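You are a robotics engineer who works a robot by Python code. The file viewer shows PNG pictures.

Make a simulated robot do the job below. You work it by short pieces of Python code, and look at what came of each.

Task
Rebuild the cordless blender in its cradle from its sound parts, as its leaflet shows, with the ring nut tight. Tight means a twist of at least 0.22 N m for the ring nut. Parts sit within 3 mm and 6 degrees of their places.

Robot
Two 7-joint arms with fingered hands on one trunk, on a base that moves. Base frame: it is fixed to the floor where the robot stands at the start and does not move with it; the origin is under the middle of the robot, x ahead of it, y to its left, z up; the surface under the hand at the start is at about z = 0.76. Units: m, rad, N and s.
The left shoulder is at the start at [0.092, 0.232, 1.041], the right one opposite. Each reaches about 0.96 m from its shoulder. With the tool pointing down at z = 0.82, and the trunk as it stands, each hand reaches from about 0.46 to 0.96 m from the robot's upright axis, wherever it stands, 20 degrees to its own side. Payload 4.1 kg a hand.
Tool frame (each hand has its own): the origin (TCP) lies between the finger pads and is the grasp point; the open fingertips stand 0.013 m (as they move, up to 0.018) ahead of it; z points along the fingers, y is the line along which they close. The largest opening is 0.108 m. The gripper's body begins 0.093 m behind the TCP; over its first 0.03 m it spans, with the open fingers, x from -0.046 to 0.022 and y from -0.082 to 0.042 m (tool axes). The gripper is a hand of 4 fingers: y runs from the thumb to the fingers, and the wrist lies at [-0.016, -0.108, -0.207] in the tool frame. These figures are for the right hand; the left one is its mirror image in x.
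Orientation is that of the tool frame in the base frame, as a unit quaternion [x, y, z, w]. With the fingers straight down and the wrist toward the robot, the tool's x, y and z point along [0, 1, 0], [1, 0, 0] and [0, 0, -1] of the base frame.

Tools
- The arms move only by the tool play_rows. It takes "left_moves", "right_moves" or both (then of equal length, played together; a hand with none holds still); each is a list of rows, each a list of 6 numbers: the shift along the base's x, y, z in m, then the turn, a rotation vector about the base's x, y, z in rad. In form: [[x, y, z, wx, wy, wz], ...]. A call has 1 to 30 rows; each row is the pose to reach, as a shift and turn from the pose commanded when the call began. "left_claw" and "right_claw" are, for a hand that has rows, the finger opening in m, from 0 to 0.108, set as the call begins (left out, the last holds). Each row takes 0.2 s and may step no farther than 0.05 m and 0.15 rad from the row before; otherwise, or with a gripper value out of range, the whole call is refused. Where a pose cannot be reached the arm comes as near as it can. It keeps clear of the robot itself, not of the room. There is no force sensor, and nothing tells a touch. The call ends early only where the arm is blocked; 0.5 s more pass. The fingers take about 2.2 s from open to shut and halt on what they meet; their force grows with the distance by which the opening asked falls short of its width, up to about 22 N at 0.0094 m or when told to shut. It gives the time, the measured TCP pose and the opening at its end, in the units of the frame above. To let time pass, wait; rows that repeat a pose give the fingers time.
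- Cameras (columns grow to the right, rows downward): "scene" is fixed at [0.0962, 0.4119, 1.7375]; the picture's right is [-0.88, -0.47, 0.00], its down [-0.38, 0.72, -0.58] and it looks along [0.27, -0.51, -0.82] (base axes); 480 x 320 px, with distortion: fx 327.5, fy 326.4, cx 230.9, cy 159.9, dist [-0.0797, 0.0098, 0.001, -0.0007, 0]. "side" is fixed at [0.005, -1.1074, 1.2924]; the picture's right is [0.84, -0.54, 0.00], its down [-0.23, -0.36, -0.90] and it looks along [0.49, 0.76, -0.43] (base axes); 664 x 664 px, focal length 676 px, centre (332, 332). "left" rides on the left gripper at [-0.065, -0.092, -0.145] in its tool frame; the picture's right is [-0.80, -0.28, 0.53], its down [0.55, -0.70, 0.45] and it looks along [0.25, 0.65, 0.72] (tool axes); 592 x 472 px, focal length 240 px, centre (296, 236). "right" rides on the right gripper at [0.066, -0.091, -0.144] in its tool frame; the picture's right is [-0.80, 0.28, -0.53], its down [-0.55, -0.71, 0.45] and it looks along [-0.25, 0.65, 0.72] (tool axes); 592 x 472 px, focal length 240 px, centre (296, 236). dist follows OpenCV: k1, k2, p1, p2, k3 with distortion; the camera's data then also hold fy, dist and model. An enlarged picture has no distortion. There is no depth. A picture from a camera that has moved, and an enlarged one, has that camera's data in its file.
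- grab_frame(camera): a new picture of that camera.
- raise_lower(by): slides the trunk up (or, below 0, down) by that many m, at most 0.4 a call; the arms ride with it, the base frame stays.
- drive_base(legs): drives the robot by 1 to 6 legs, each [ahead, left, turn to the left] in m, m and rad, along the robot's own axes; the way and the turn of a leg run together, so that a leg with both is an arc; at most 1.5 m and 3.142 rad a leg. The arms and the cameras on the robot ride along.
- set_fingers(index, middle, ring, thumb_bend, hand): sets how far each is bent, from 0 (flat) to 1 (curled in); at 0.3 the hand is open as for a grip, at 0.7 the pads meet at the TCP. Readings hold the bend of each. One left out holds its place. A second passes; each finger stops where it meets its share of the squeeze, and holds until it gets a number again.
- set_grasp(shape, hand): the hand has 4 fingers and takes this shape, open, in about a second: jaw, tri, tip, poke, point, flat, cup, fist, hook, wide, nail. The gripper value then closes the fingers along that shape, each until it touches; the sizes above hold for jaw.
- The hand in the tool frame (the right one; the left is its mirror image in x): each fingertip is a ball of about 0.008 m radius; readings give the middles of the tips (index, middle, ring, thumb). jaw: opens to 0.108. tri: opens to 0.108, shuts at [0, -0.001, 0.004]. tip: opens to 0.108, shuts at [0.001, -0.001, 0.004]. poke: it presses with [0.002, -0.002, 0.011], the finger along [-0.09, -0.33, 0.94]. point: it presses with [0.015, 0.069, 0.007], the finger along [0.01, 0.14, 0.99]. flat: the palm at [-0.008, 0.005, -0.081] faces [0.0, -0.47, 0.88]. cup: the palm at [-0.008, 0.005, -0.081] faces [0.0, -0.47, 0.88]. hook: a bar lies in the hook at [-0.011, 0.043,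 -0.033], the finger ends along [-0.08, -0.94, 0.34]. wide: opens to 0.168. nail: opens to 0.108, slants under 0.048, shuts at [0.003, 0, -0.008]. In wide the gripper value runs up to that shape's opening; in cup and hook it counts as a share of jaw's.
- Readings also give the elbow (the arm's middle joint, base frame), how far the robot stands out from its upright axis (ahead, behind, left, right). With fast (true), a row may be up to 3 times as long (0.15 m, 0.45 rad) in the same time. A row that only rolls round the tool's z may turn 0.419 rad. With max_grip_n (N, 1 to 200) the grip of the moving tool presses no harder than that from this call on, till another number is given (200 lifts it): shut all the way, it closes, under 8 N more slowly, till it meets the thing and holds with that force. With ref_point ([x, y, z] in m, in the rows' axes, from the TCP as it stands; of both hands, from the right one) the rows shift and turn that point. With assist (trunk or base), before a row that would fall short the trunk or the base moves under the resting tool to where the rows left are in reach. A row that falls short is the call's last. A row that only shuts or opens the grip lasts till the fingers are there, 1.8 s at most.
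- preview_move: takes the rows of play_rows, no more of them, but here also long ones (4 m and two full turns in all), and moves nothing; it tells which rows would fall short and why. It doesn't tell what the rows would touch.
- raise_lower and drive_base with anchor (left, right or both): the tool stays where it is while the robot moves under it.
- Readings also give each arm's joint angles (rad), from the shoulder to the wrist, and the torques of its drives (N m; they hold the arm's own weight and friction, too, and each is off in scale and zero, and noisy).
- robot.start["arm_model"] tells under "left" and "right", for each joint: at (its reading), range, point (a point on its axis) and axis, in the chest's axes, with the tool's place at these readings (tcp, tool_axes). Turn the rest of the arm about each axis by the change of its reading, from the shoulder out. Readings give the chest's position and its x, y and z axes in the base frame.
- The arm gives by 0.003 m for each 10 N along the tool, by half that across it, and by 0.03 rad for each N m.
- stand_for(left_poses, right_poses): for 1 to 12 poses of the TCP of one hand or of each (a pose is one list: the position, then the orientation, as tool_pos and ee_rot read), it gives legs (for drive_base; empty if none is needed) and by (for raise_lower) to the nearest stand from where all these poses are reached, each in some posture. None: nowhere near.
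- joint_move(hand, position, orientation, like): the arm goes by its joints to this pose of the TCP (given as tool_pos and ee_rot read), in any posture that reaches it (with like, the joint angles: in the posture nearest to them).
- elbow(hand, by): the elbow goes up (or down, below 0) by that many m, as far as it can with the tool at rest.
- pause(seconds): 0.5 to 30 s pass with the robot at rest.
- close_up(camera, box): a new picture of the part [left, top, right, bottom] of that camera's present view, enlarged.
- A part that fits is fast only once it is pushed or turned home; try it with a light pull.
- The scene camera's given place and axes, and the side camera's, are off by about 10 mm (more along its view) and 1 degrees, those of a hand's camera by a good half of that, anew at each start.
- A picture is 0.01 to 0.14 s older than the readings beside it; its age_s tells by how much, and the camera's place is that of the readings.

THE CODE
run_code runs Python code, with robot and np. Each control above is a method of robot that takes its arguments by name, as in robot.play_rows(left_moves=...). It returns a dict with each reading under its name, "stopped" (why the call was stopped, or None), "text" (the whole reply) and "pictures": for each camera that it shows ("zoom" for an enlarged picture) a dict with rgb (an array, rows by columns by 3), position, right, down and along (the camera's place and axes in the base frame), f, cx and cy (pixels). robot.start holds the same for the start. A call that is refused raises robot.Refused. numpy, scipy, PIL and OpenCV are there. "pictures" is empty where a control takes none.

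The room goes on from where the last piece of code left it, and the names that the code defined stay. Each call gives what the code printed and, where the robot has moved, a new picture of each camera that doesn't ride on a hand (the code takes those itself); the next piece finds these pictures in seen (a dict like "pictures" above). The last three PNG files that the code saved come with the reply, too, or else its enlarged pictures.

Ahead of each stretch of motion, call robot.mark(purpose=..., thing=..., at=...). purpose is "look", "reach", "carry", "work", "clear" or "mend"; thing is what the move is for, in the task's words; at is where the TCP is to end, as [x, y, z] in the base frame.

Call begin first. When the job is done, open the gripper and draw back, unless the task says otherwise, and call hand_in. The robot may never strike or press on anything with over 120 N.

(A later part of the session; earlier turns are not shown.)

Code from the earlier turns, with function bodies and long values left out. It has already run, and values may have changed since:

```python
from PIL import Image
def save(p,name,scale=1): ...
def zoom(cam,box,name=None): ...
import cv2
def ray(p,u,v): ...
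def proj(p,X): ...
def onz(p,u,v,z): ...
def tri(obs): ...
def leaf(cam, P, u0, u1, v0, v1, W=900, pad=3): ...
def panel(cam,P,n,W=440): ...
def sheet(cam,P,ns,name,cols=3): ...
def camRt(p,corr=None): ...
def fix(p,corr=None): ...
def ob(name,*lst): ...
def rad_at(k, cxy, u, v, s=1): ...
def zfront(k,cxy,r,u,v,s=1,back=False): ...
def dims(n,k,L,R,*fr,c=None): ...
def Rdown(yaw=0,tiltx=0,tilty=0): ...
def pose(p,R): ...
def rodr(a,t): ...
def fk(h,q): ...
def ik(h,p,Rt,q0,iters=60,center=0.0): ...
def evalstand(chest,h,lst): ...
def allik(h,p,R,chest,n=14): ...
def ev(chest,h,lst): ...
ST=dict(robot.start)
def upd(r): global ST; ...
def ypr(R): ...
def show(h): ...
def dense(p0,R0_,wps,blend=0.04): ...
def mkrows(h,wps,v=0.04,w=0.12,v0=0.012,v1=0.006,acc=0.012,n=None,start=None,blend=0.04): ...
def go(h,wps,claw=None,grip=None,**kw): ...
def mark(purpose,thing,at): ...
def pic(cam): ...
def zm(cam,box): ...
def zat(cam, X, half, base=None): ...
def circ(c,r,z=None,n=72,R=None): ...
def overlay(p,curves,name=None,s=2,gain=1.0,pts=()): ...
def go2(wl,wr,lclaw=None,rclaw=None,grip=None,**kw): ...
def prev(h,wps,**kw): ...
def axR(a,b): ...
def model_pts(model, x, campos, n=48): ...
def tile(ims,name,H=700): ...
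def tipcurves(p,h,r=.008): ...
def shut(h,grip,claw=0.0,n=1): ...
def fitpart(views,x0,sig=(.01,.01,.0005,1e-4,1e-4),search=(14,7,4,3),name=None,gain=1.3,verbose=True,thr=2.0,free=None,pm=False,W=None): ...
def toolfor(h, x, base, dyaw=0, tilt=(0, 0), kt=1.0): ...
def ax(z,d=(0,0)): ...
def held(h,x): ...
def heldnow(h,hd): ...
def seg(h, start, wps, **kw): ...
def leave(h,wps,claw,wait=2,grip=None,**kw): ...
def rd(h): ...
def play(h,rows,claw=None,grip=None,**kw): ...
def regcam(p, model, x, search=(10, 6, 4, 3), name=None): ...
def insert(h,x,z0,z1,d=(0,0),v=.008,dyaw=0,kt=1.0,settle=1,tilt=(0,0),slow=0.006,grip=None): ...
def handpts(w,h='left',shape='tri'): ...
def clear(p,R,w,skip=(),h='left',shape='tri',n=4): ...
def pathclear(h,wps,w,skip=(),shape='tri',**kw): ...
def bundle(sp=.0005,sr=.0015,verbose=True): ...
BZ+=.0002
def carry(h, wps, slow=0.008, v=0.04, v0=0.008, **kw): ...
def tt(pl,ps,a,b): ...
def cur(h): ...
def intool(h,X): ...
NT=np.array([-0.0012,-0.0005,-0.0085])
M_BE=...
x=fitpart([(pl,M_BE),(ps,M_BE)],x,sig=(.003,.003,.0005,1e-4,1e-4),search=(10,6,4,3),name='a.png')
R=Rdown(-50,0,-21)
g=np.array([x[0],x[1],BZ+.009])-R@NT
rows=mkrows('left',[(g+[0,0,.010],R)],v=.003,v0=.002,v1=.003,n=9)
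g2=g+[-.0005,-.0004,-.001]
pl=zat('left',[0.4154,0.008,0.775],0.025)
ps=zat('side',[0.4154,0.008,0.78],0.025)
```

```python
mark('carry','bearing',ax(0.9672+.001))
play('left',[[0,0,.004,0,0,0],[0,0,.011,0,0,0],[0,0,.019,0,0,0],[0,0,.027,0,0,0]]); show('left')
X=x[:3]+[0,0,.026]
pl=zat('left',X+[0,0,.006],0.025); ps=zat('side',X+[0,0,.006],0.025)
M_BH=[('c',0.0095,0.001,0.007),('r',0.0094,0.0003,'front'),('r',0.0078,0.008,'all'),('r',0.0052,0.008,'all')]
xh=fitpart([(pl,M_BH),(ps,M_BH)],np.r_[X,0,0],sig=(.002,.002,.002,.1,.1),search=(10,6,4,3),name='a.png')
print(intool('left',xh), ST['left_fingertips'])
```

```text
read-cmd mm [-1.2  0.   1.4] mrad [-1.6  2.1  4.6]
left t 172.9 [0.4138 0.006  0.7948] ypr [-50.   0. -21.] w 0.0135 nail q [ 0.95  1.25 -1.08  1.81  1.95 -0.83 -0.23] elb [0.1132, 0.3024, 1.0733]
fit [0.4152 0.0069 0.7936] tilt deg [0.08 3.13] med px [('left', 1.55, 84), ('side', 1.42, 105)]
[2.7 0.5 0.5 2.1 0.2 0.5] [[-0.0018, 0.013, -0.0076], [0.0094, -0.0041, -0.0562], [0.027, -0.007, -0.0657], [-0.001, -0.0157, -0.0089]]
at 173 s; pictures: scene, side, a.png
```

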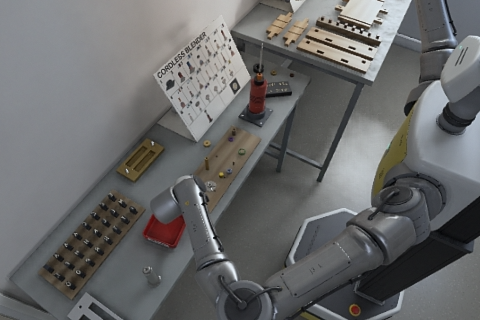

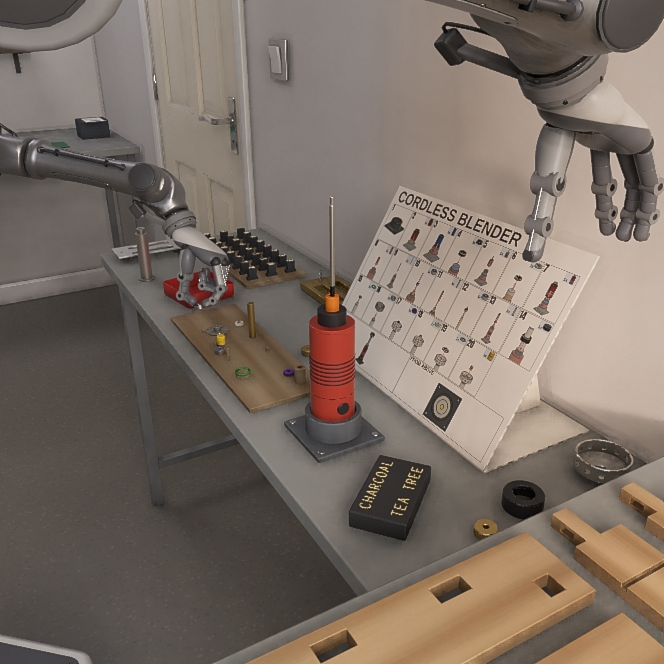

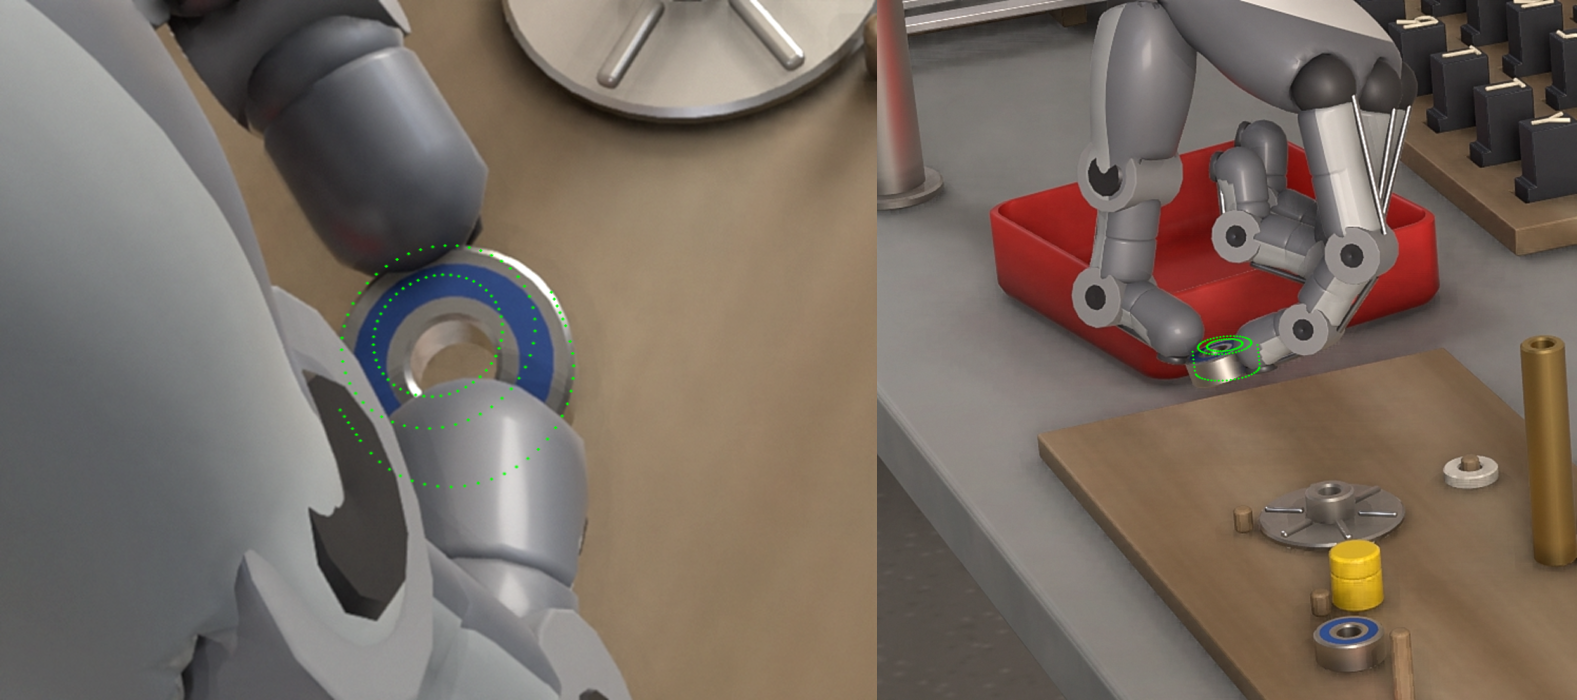

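```python
M_BH2=[('c',0.0095,0.001,0.007),('r',0.0094,0.0003,'front'),('r',0.0078,0.008,'all'),('r',0.0052,0.008,'all')]
ps=zat('side',X+[0,0,.006],0.012)
a=ps['rgb'][200:460,200:460]
xh=fitpart([(pl,M_BH2[2:]),(ps,M_BH2)],np.r_[X+[0,0,-.002],-.2,.1],sig=(.002,.002,.002,.3,.3),search=(20,14,10,6,4,3),name='a.png')
Image.fromarray(cv2.resize(a,None,fx=4,fy=4,interpolation=cv2.INTER_CUBIC)).save('b.png')
print(intool('left',xh))
```

```text
fit [0.4168 0.0054 0.7925] tilt deg [-21.3   21.81] med px [('left', 0.49, 72), ('side', 1.87, 121)]
[3.3 2.7 1.5 2.7 2.4 1.5]
at 173 s; pictures: a.png, b.png
```

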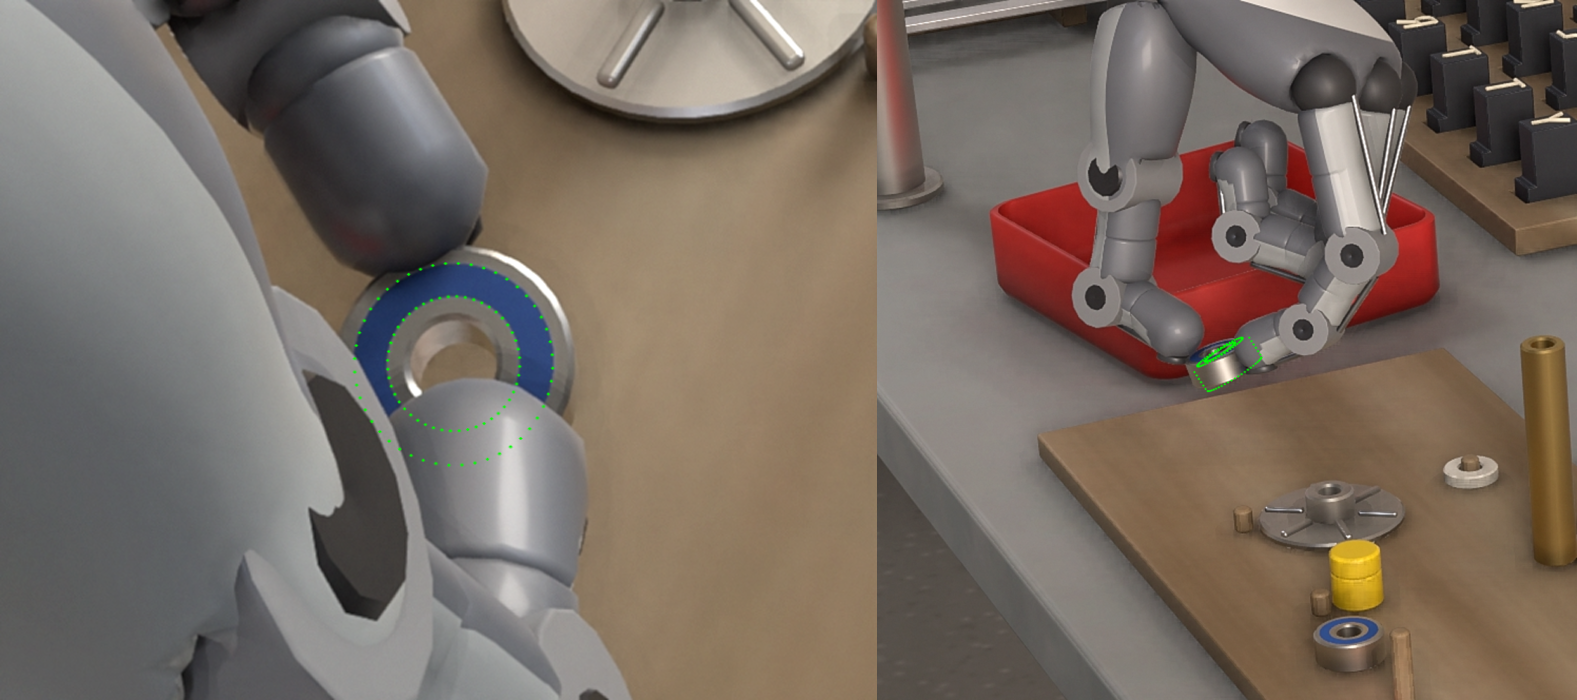

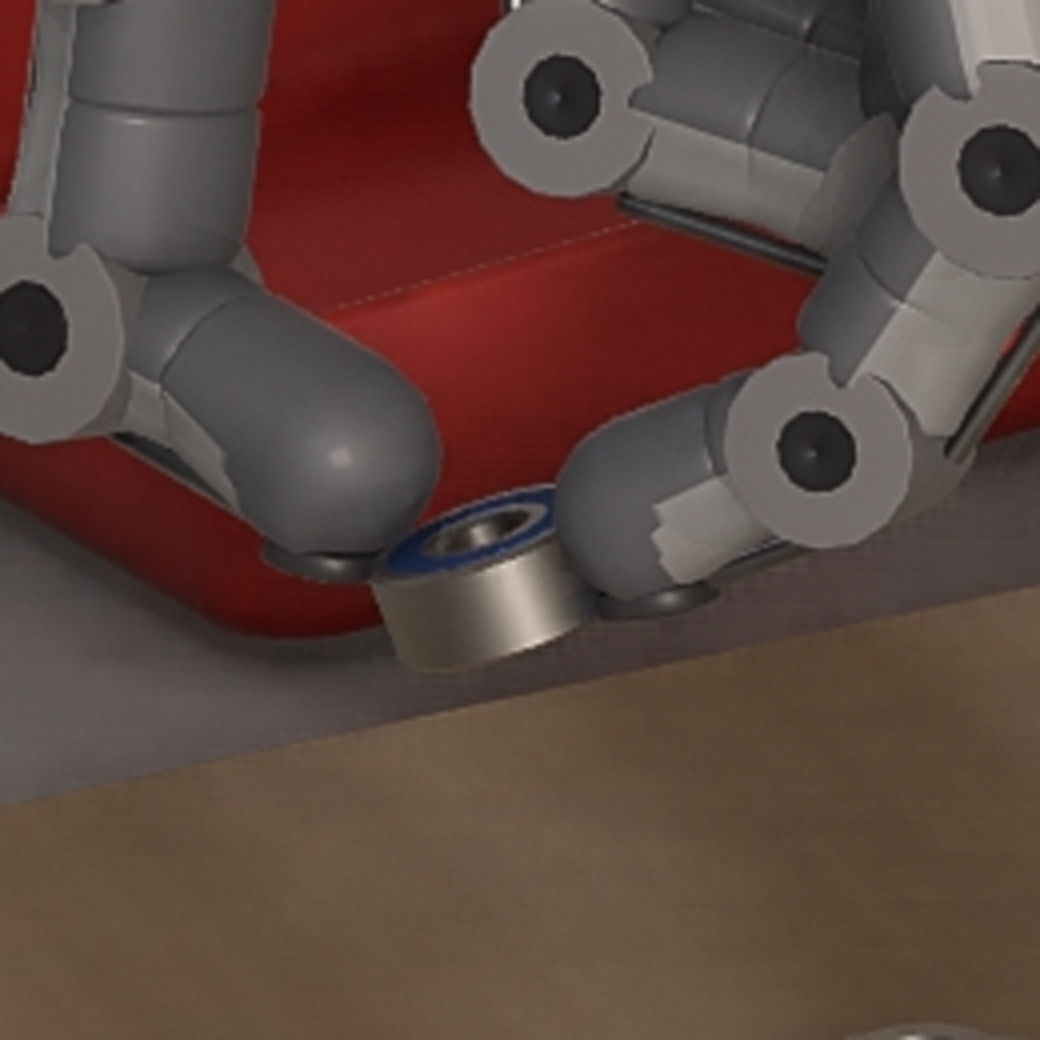

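```python
mark('mend','bearing',cur('left')[0]+[0,0,-.022])
p0,R=cur('left')
go('left',[(p0+[0,0,-.022],R)],v=.006,v0=.005,v1=.002)
pl=zat('left',[0.4154,0.008,0.775],0.025); ps=zat('side',[0.4154,0.008,0.78],0.012)
tile([pl['rgb'],ps['rgb'][200:460,200:460]],'a.png'); print(ST['left_fingertips'])
```

```text
read-cmd mm [-0.1 -0.3  1.7] mrad [-1.6  2.1  4.6]
left t 174.1 [0.4138 0.006  0.7728] ypr [-50.   0. -21.] w 0.0137 nail q [ 0.92  1.23 -1.09  1.79  1.93 -0.81 -0.25] elb [0.1152, 0.2974, 1.0592]
[[-0.0018, 0.013, -0.0076], [0.0094, -0.0041, -0.0562], [0.027, -0.007, -0.0657], [-0.001, -0.0157, -0.0089]]
at 174 s; pictures: scene, side, a.png
```

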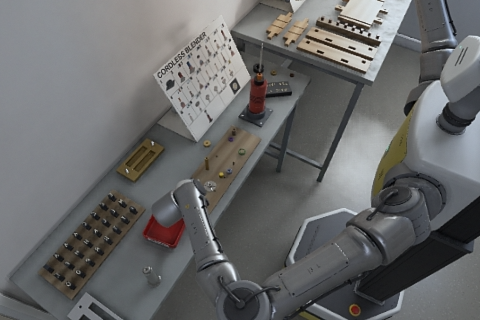

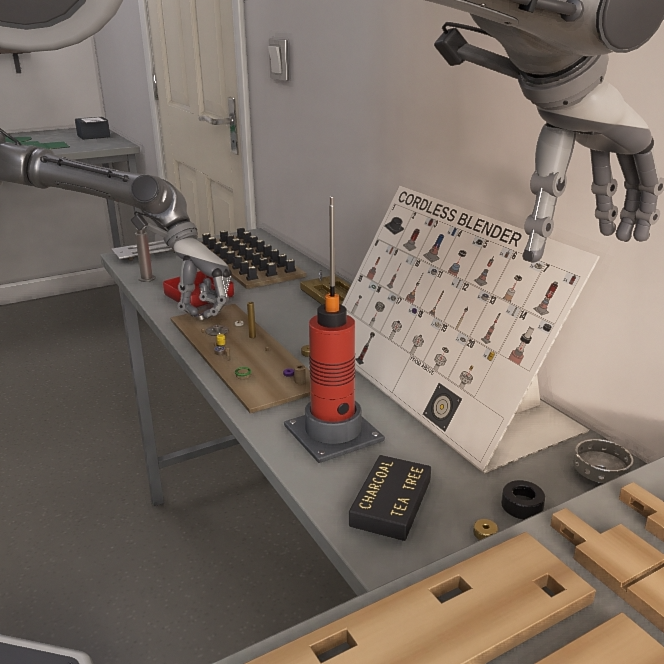

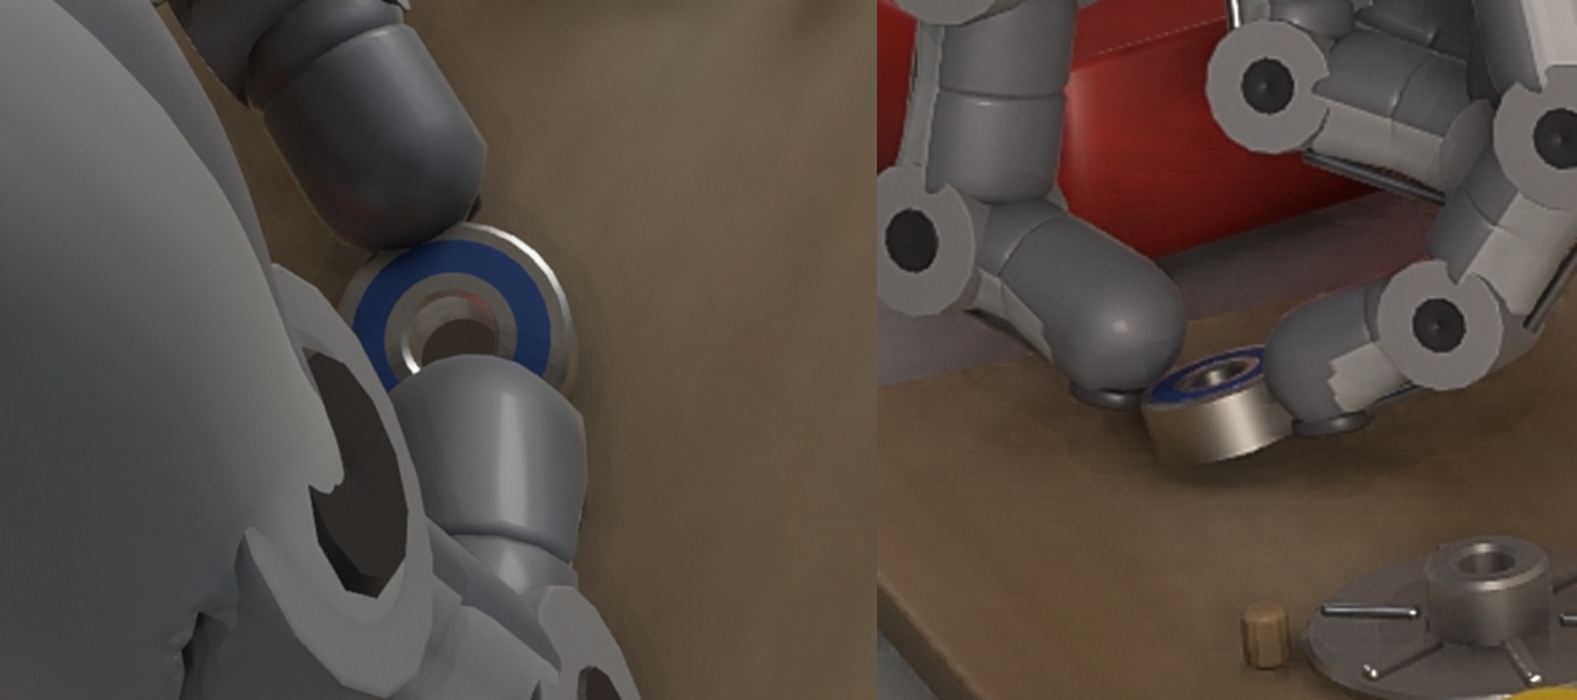

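```python
play('left',[[0,0,-.001,0,0,0],[0,0,-.001,0,0,0],[0,0,-.001,0,0,0],[0,0,.004,0,0,0],[0,0,.014,0,0,0],[0,0,.026,0,0,0],[0,0,.031,0,0,0]],claw=.032,grip=22); show('left')
upd(robot.set_grasp(shape='tip',hand='left')); print(ST['left_fingertips'])
pl=zat('left',[0.4154,0.008,0.772],0.025); ps=zat('side',[0.4154,0.008,0.772],0.025)
x=fitpart([(pl,M_BE),(ps,M_BE)],np.r_[.4165,.0065,.768,0,0],sig=(.003,.003,.0005,1e-4,1e-4),search=(24,16,10,6,4,3),name='a.png')
```

```text
read-cmd mm [-1.1 -0.9  1.7] mrad [-1.6  2.1  4.6]
left t 175.9 [0.4138 0.006  0.8038] ypr [-50.   0. -21.] w 0.0322 nail q [ 0.98  1.27 -1.09  1.82  1.96 -0.83 -0.22] elb [0.1095, 0.3012, 1.0807]
[[0.0001, 0.0603, 0.0041], [0.0095, -0.0036, -0.0512], [0.0267, -0.0076, -0.0602], [0.0076, -0.0597, 0.0023]]
fit [0.4154 0.0072 0.7681] tilt deg [0. 0.] med px [('left', 0.36, 156), ('side', 1.55, 155)]
at 177 s; pictures: scene, side, a.png
```

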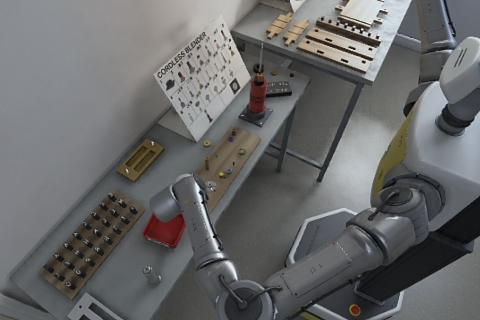

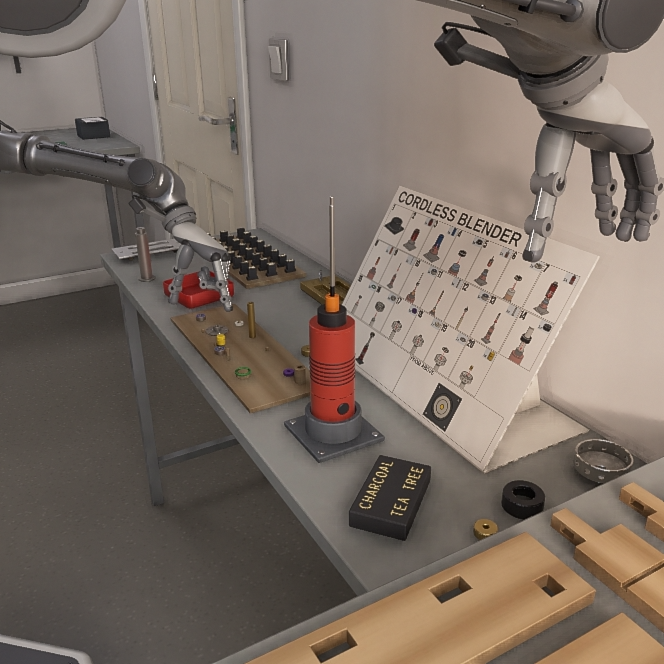

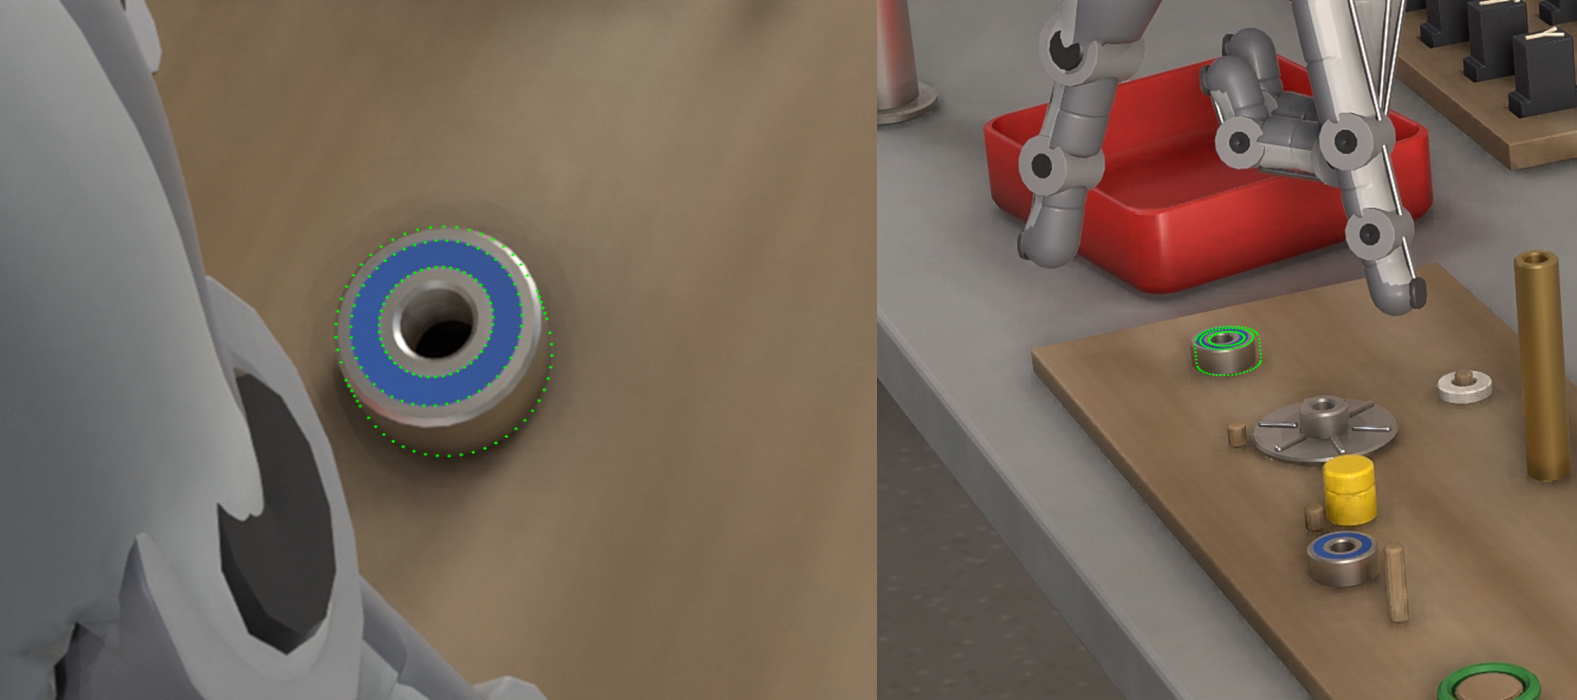

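```python
B=np.array([.4151,.0074,BZ])
TT=np.array([0.0005,-.001,.0045])
g=B+[0,0,.007]-R@TT
mark('mend','bearing',g)
rows=mkrows('left',[(g+[0,0,.011],R)],v=.002,v0=.001,v1=.002,n=9)
r=play('left',rows,claw=.027); show('left'); print(ST['left_fingertips'])
pl=zat('left',[0.4154,0.008,0.778],0.03); ps=zat('side',[0.4154,0.008,0.78],0.025)
x=fitpart([(pl,M_BE[2:]),(ps,M_BE)],x,sig=(.003,.003,.0005,1e-4,1e-4),search=(10,6,4,3))
tile([overlay(p,tipcurves(p,'left',.0075),s=1.5) for p in (pl,ps)],'a.png')
```

```text
read-cmd mm [-0.3 -0.4  0.5] mrad [-1.6  2.1  4.6]
left t 179.0 [0.4166 0.0074 0.7906] ypr [-50.   0. -21.] w 0.0253 tip q [ 0.96  1.25 -1.09  1.8   1.96 -0.83 -0.24] elb [0.1154, 0.2987, 1.071]
[[0.0005, 0.0214, 0.0042], [0.0095, -0.0036, -0.0512], [0.0271, -0.0076, -0.0587], [0.0011, -0.0216, 0.0028]]
fit [0.4159 0.0074 0.7679] tilt deg [0. 0.] med px [('left', 0.38, 110), ('side', 1.18, 146)]
at 179 s; pictures: scene, side, a.png
```

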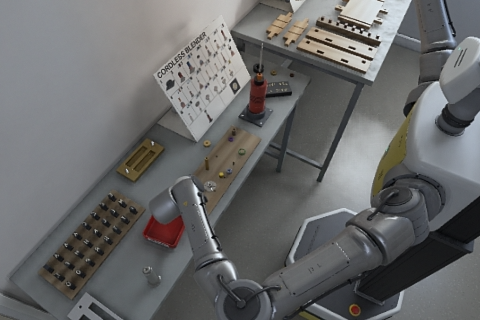

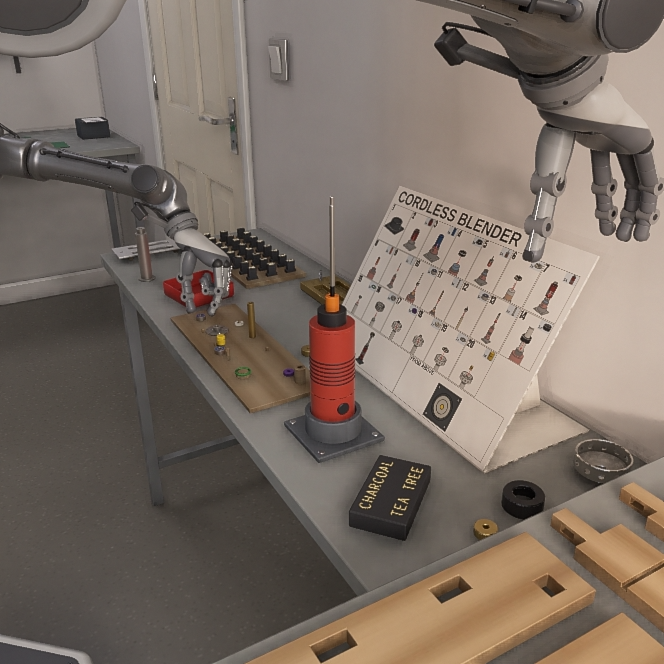

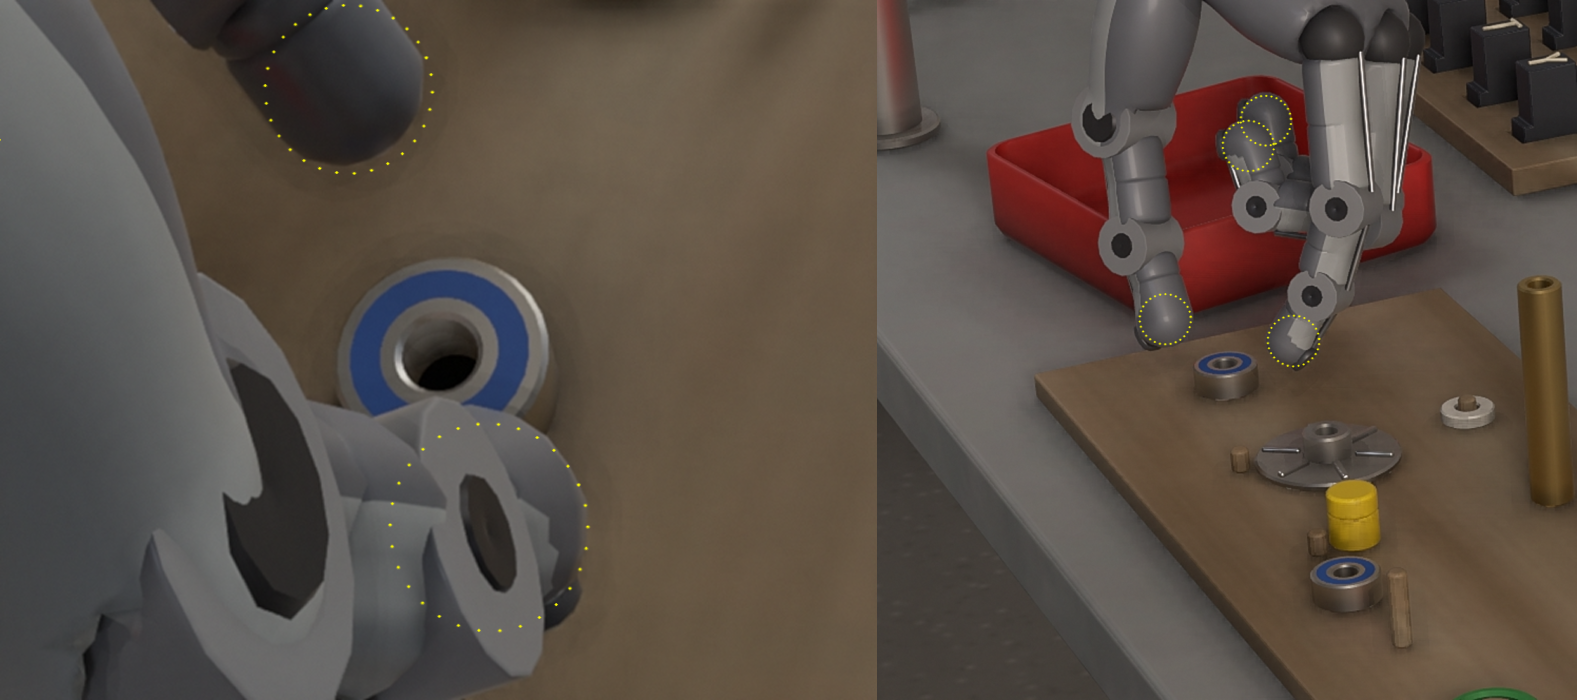

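```python
ps=zat('side',[0.4154,0.008,0.782],0.012)
im=overlay(ps,tipcurves(ps,'left',.0075),s=4)
Image.fromarray(im[820:1820,780:1880]).save('a.png')
print(ST['left_joint torques'], ST['left_bend'])
```

```text
[25.97, 17.77, 6.25, 2.24, -0.45, 1.27, -0.34] [0.59, 0.93, 0.95, 0.6]
at 179 s; pictures: a.png
```

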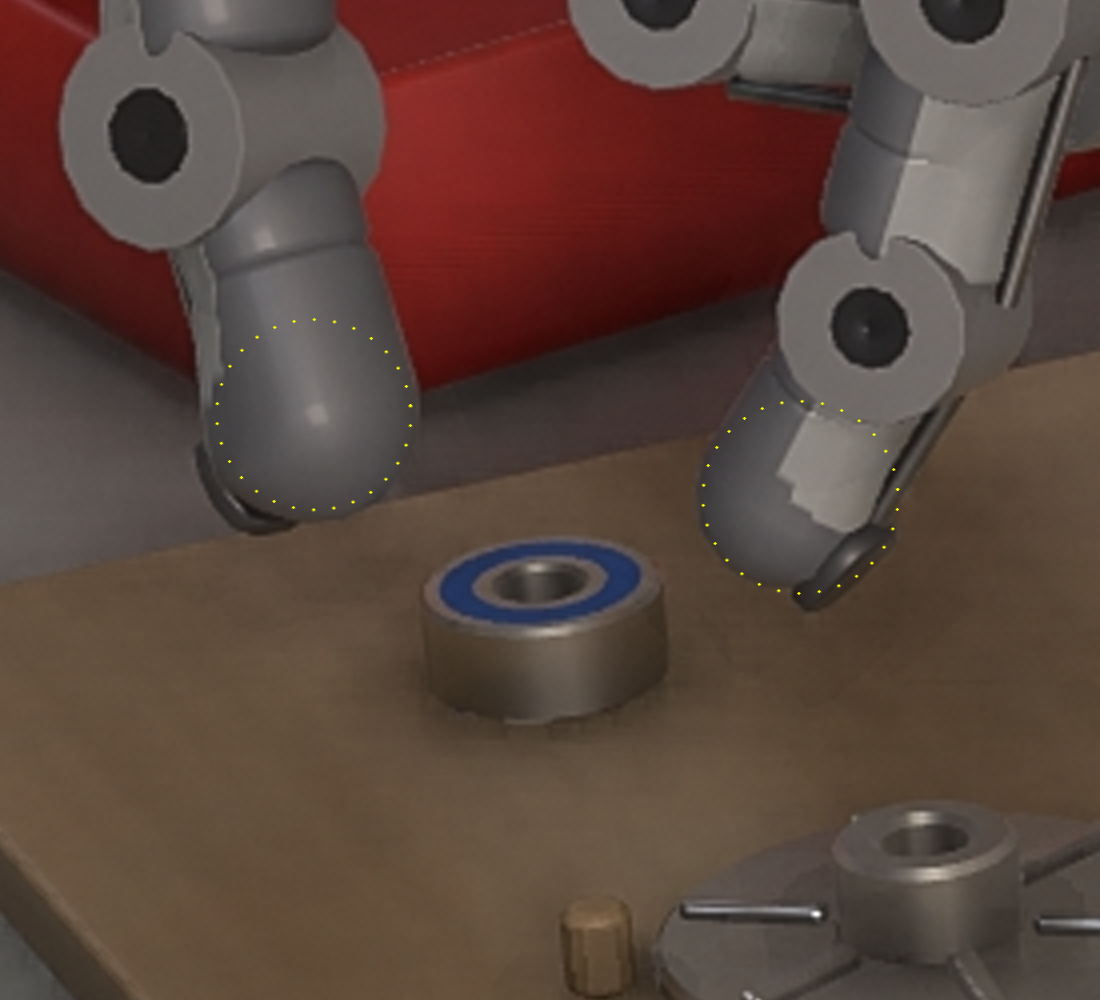

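```python
R=Rdown(-50,-2,-21); TT=np.array([0.0008,-.0003,.0035])
B=np.array([.4153,.0075,BZ])
g=B+[0,0,.005]-R@TT
go('left',[(g,R)],v=.004,v0=.004,v1=.002); print(ST['left_fingertips'],ST['left_joint torques'])
ps=zat('side',[0.4154,0.008,0.782],0.012)
im=overlay(ps,tipcurves(ps,'left',.0075),s=4)
Image.fromarray(im[820:1820,780:1880]).save('a.png')
```

```text
read-cmd mm [-1.1  0.9  6.6] mrad [5.8 4.2 0.6]
left t 180.3 [0.4158 0.0077 0.7768] ypr [-49.28  -1.87 -21.01] w 0.0262 tip q [ 0.93  1.24 -1.08  1.79  1.96 -0.8  -0.27] elb [0.1126, 0.2997, 1.0601]
[[0.0005, 0.0214, 0.0042], [0.0095, -0.0036, -0.0512], [0.0271, -0.0076, -0.0587], [0.001, -0.0211, 0.0033]] [18.15, 16.29, 2.7, 1.51, -1.31, 1.09, -1.12]
at 180 s; pictures: scene, side, a.png
```

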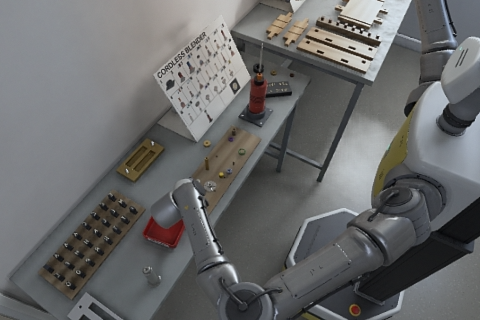

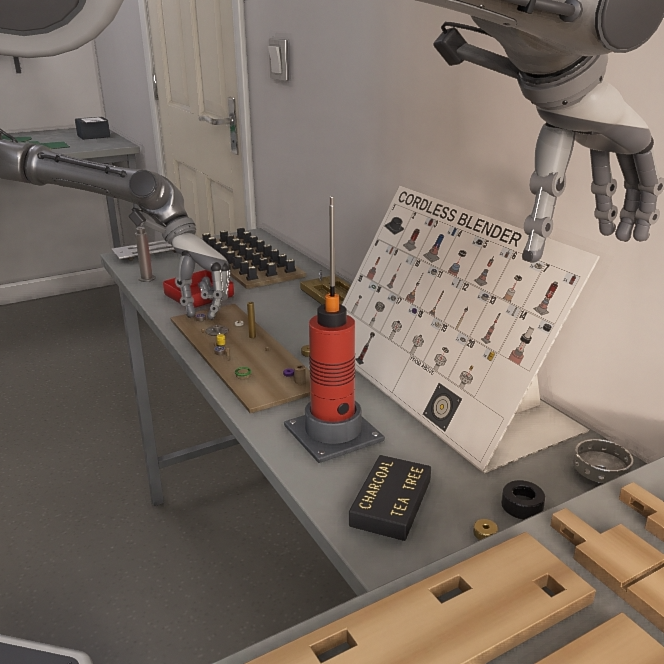

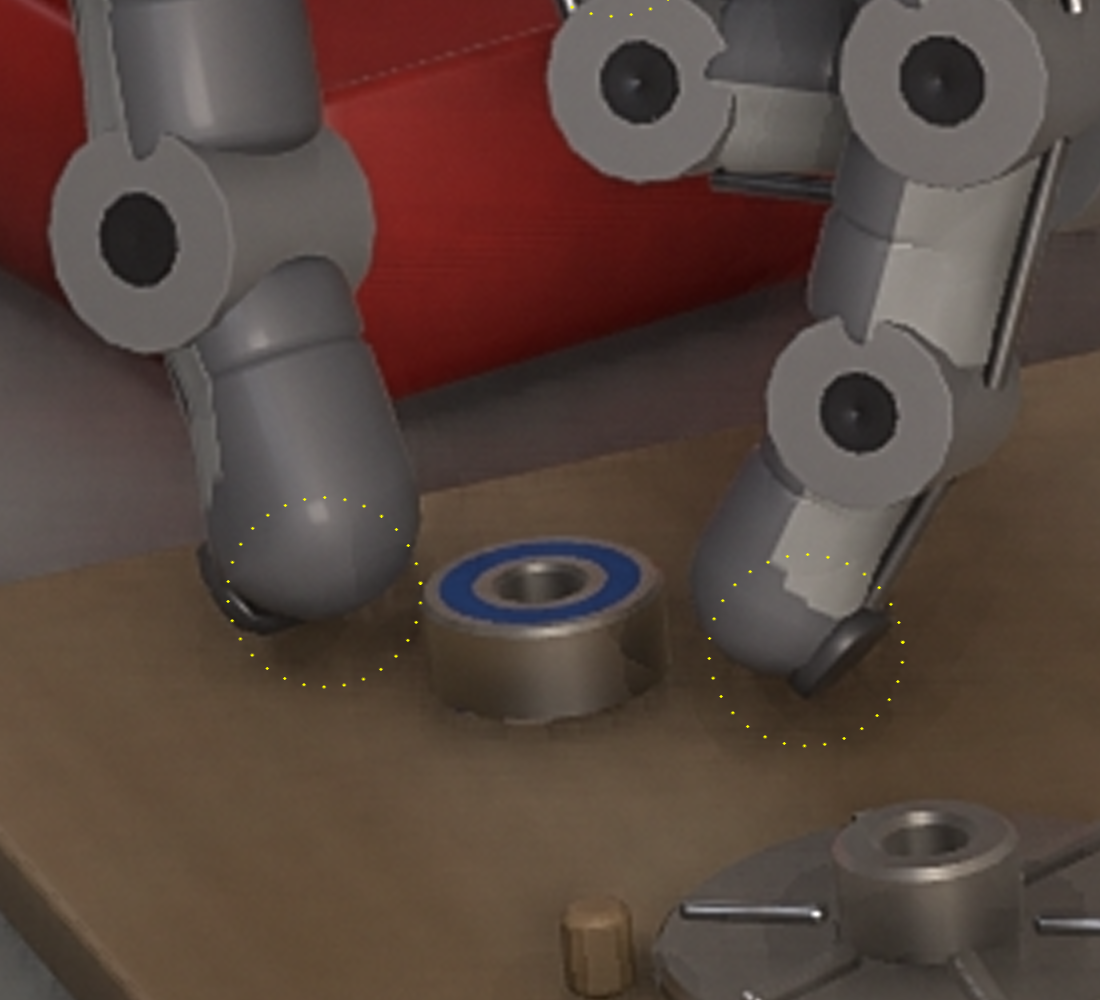

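```python
R=Rdown(-50,-2.5,-21); NT=np.array([-0.0012,-0.0008,-0.0085])
B=np.array([.4150,.0074,BZ])
g=B+[0,0,.0085]-R@NT
go('left',[(g+[0,0,.027],R)],v=.008,v0=.006,v1=.005)
upd(robot.set_grasp(shape='nail',hand='left'))
rows=mkrows('left',[(g+[0,0,.021],R)],n=5)+seg('left',(g+[0,0,.021],R),[(g+[0,0,.003],R)],v=.004,v0=.003,v1=.002)
r=play('left',rows,claw=.027); show('left'); print(ST['left_fingertips'],ST['left_joint torques'])
ps=zat('side',[0.4154,0.008,0.782],0.012)
im=overlay(ps,tipcurves(ps,'left',.0075),s=4)
Image.fromarray(im[820:1820,780:1880]).save('a.png')
```

```text
read-cmd mm [-0.2 -0.3  2.2] mrad [-0.8  9.2 -2. ]
left t 181.3 [0.4143 0.0053 0.7954] ypr [-49.1   -2.33 -21.02] w 0.0261 tip q [ 0.94  1.26 -1.07  1.82  1.97 -0.8  -0.25] elb [0.1075, 0.303, 1.0686]
  read-cmd mm [-0.6 -0.1  1.3] mrad [-0.8  9.2 -2. ]
left t 184.4 [0.4143 0.0053 0.7714] ypr [-49.1   -2.33 -21.02] w 0.0264 nail q [ 0.9   1.24 -1.07  1.8   1.96 -0.78 -0.28] elb [0.1121, 0.299, 1.0533]
[[-0.0019, 0.0199, -0.0082], [0.0095, -0.0036, -0.0512], [0.0265, -0.0081, -0.0598], [0.0, -0.0215, -0.0089]] [25.08, 19.27, 6.45, 1.45, -0.37, 1.23, -0.46]
at 184 s; pictures: scene, side, a.png
```

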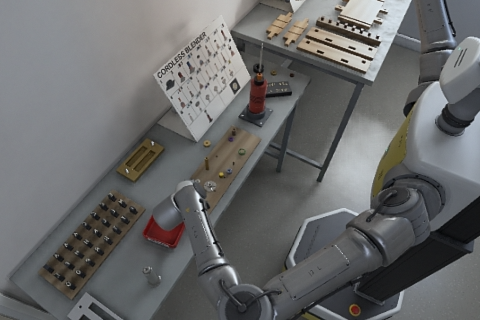

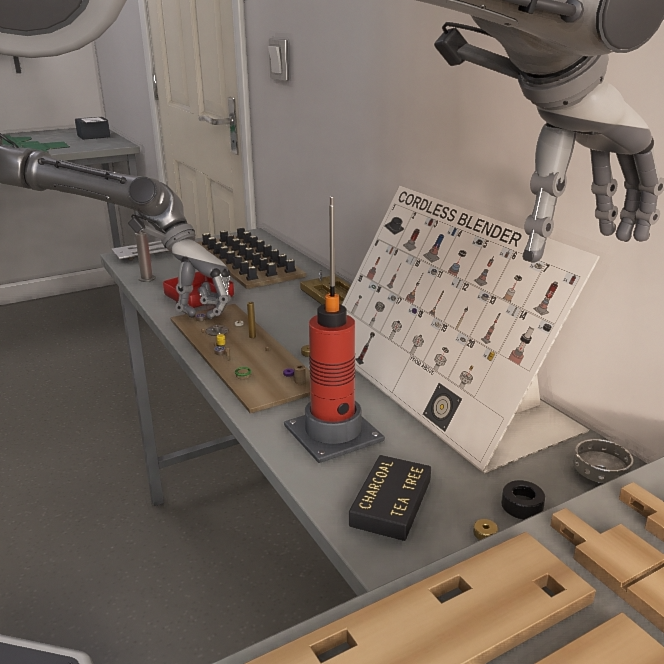

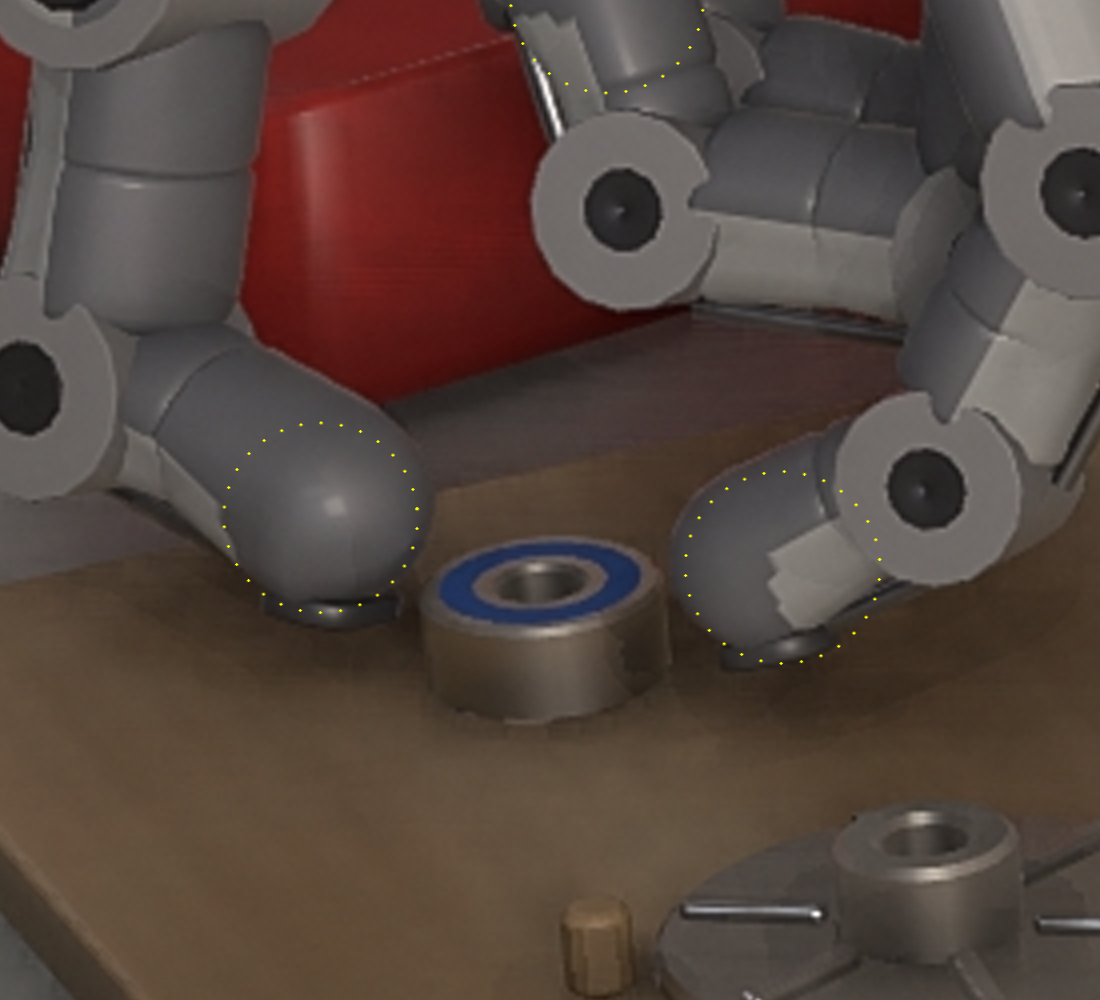

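```python
go('left',[(g+[0,0,-.003],R)],v=.003,v0=.003,v1=.002); print(ST['left_fingertips'],ST['left_joint torques'])
ps=zat('side',[0.4154,0.008,0.782],0.012)
im=overlay(ps,tipcurves(ps,'left',.0075),s=4)
Image.fromarray(im[820:1820,780:1880]).save('a.png')
```

```text
read-cmd mm [-0.7 -0.3  4.2] mrad [ 2.6  5.9 -2.7]
left t 185.5 [0.4143 0.0053 0.7654] ypr [-49.1   -2.33 -21.02] w 0.0275 nail q [ 0.9   1.23 -1.07  1.78  1.95 -0.78 -0.28] elb [0.1135, 0.2981, 1.0527]
[[-0.0016, 0.0215, -0.0069], [0.0098, -0.0045, -0.0508], [0.0265, -0.0081, -0.0598], [0.0001, -0.0217, -0.0103]] [21.63, 15.88, 3.66, 1.96, -1.05, 0.9, -0.74]
at 185 s; pictures: scene, side, a.png
```

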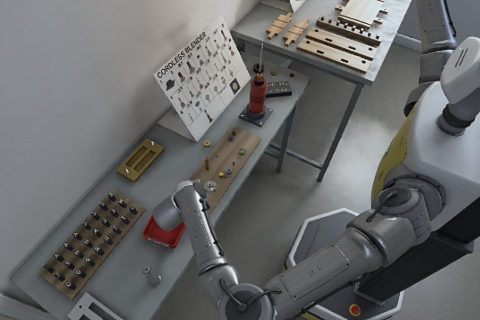

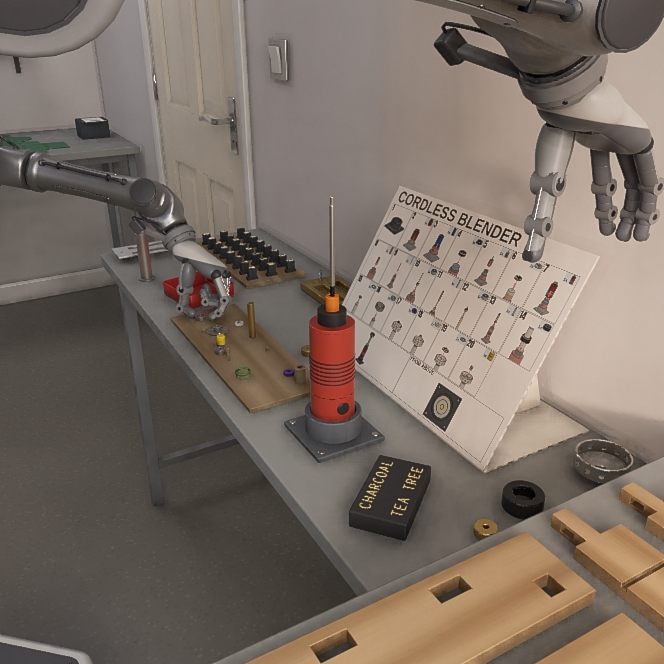

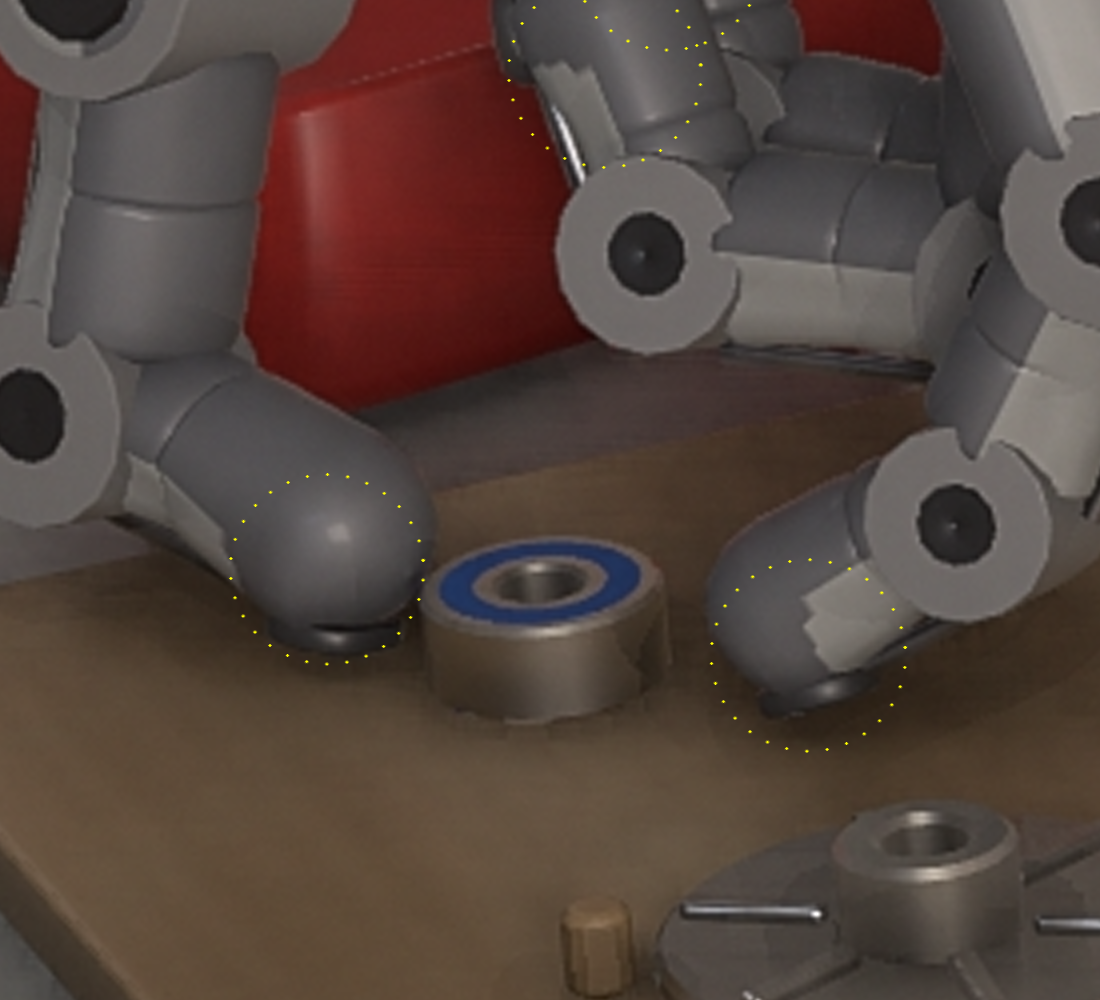

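```python
play('left',[[0,0,.0015,0,0,0]]*3,claw=0.0,grip=4); show('left'); print(ST['left_fingertips'])
play('left',[[0,0,.004,0,0,0],[0,0,.010,0,0,0],[0,0,.017,0,0,0],[0,0,.024,0,0,0]]); show('left'); print(ST['left_fingertips'])
X=B+[0,0,.021]
pl=zat('left',X+[0,0,.006],0.025); ps=zat('side',X+[0,0,.006],0.012)
tile([pl['rgb'],ps['rgb'][200:460,200:460]],'a.png')
```

```text
read-cmd mm [-0.1  0.8  2.4] mrad [ 0.4  5.1 -4.2]
left t 186.6 [0.4143 0.0053 0.7669] ypr [-49.1   -2.33 -21.02] w 0.0156 nail q [ 0.9   1.23 -1.07  1.79  1.95 -0.78 -0.28] elb [0.1135, 0.2981, 1.0527]
[[-0.0028, 0.015, -0.0081], [0.0102, -0.0042, -0.0529], [0.0265, -0.0076, -0.0617], [-0.0017, -0.0166, -0.0083]]
  read-cmd mm [-1.  -0.4  0.8] mrad [ 0.4  5.1 -4.2]
left t 187.7 [0.4143 0.0053 0.7909] ypr [-49.1   -2.33 -21.02] w 0.0151 nail q [ 0.93  1.26 -1.08  1.81  1.97 -0.79 -0.26] elb [0.1077, 0.3028, 1.068]
[[-0.0014, 0.0142, -0.0068], [0.0102, -0.004, -0.0581], [0.0268, -0.0068, -0.0662], [-0.0017, -0.0166, -0.0083]]
at 188 s; pictures: scene, side, a.png
```

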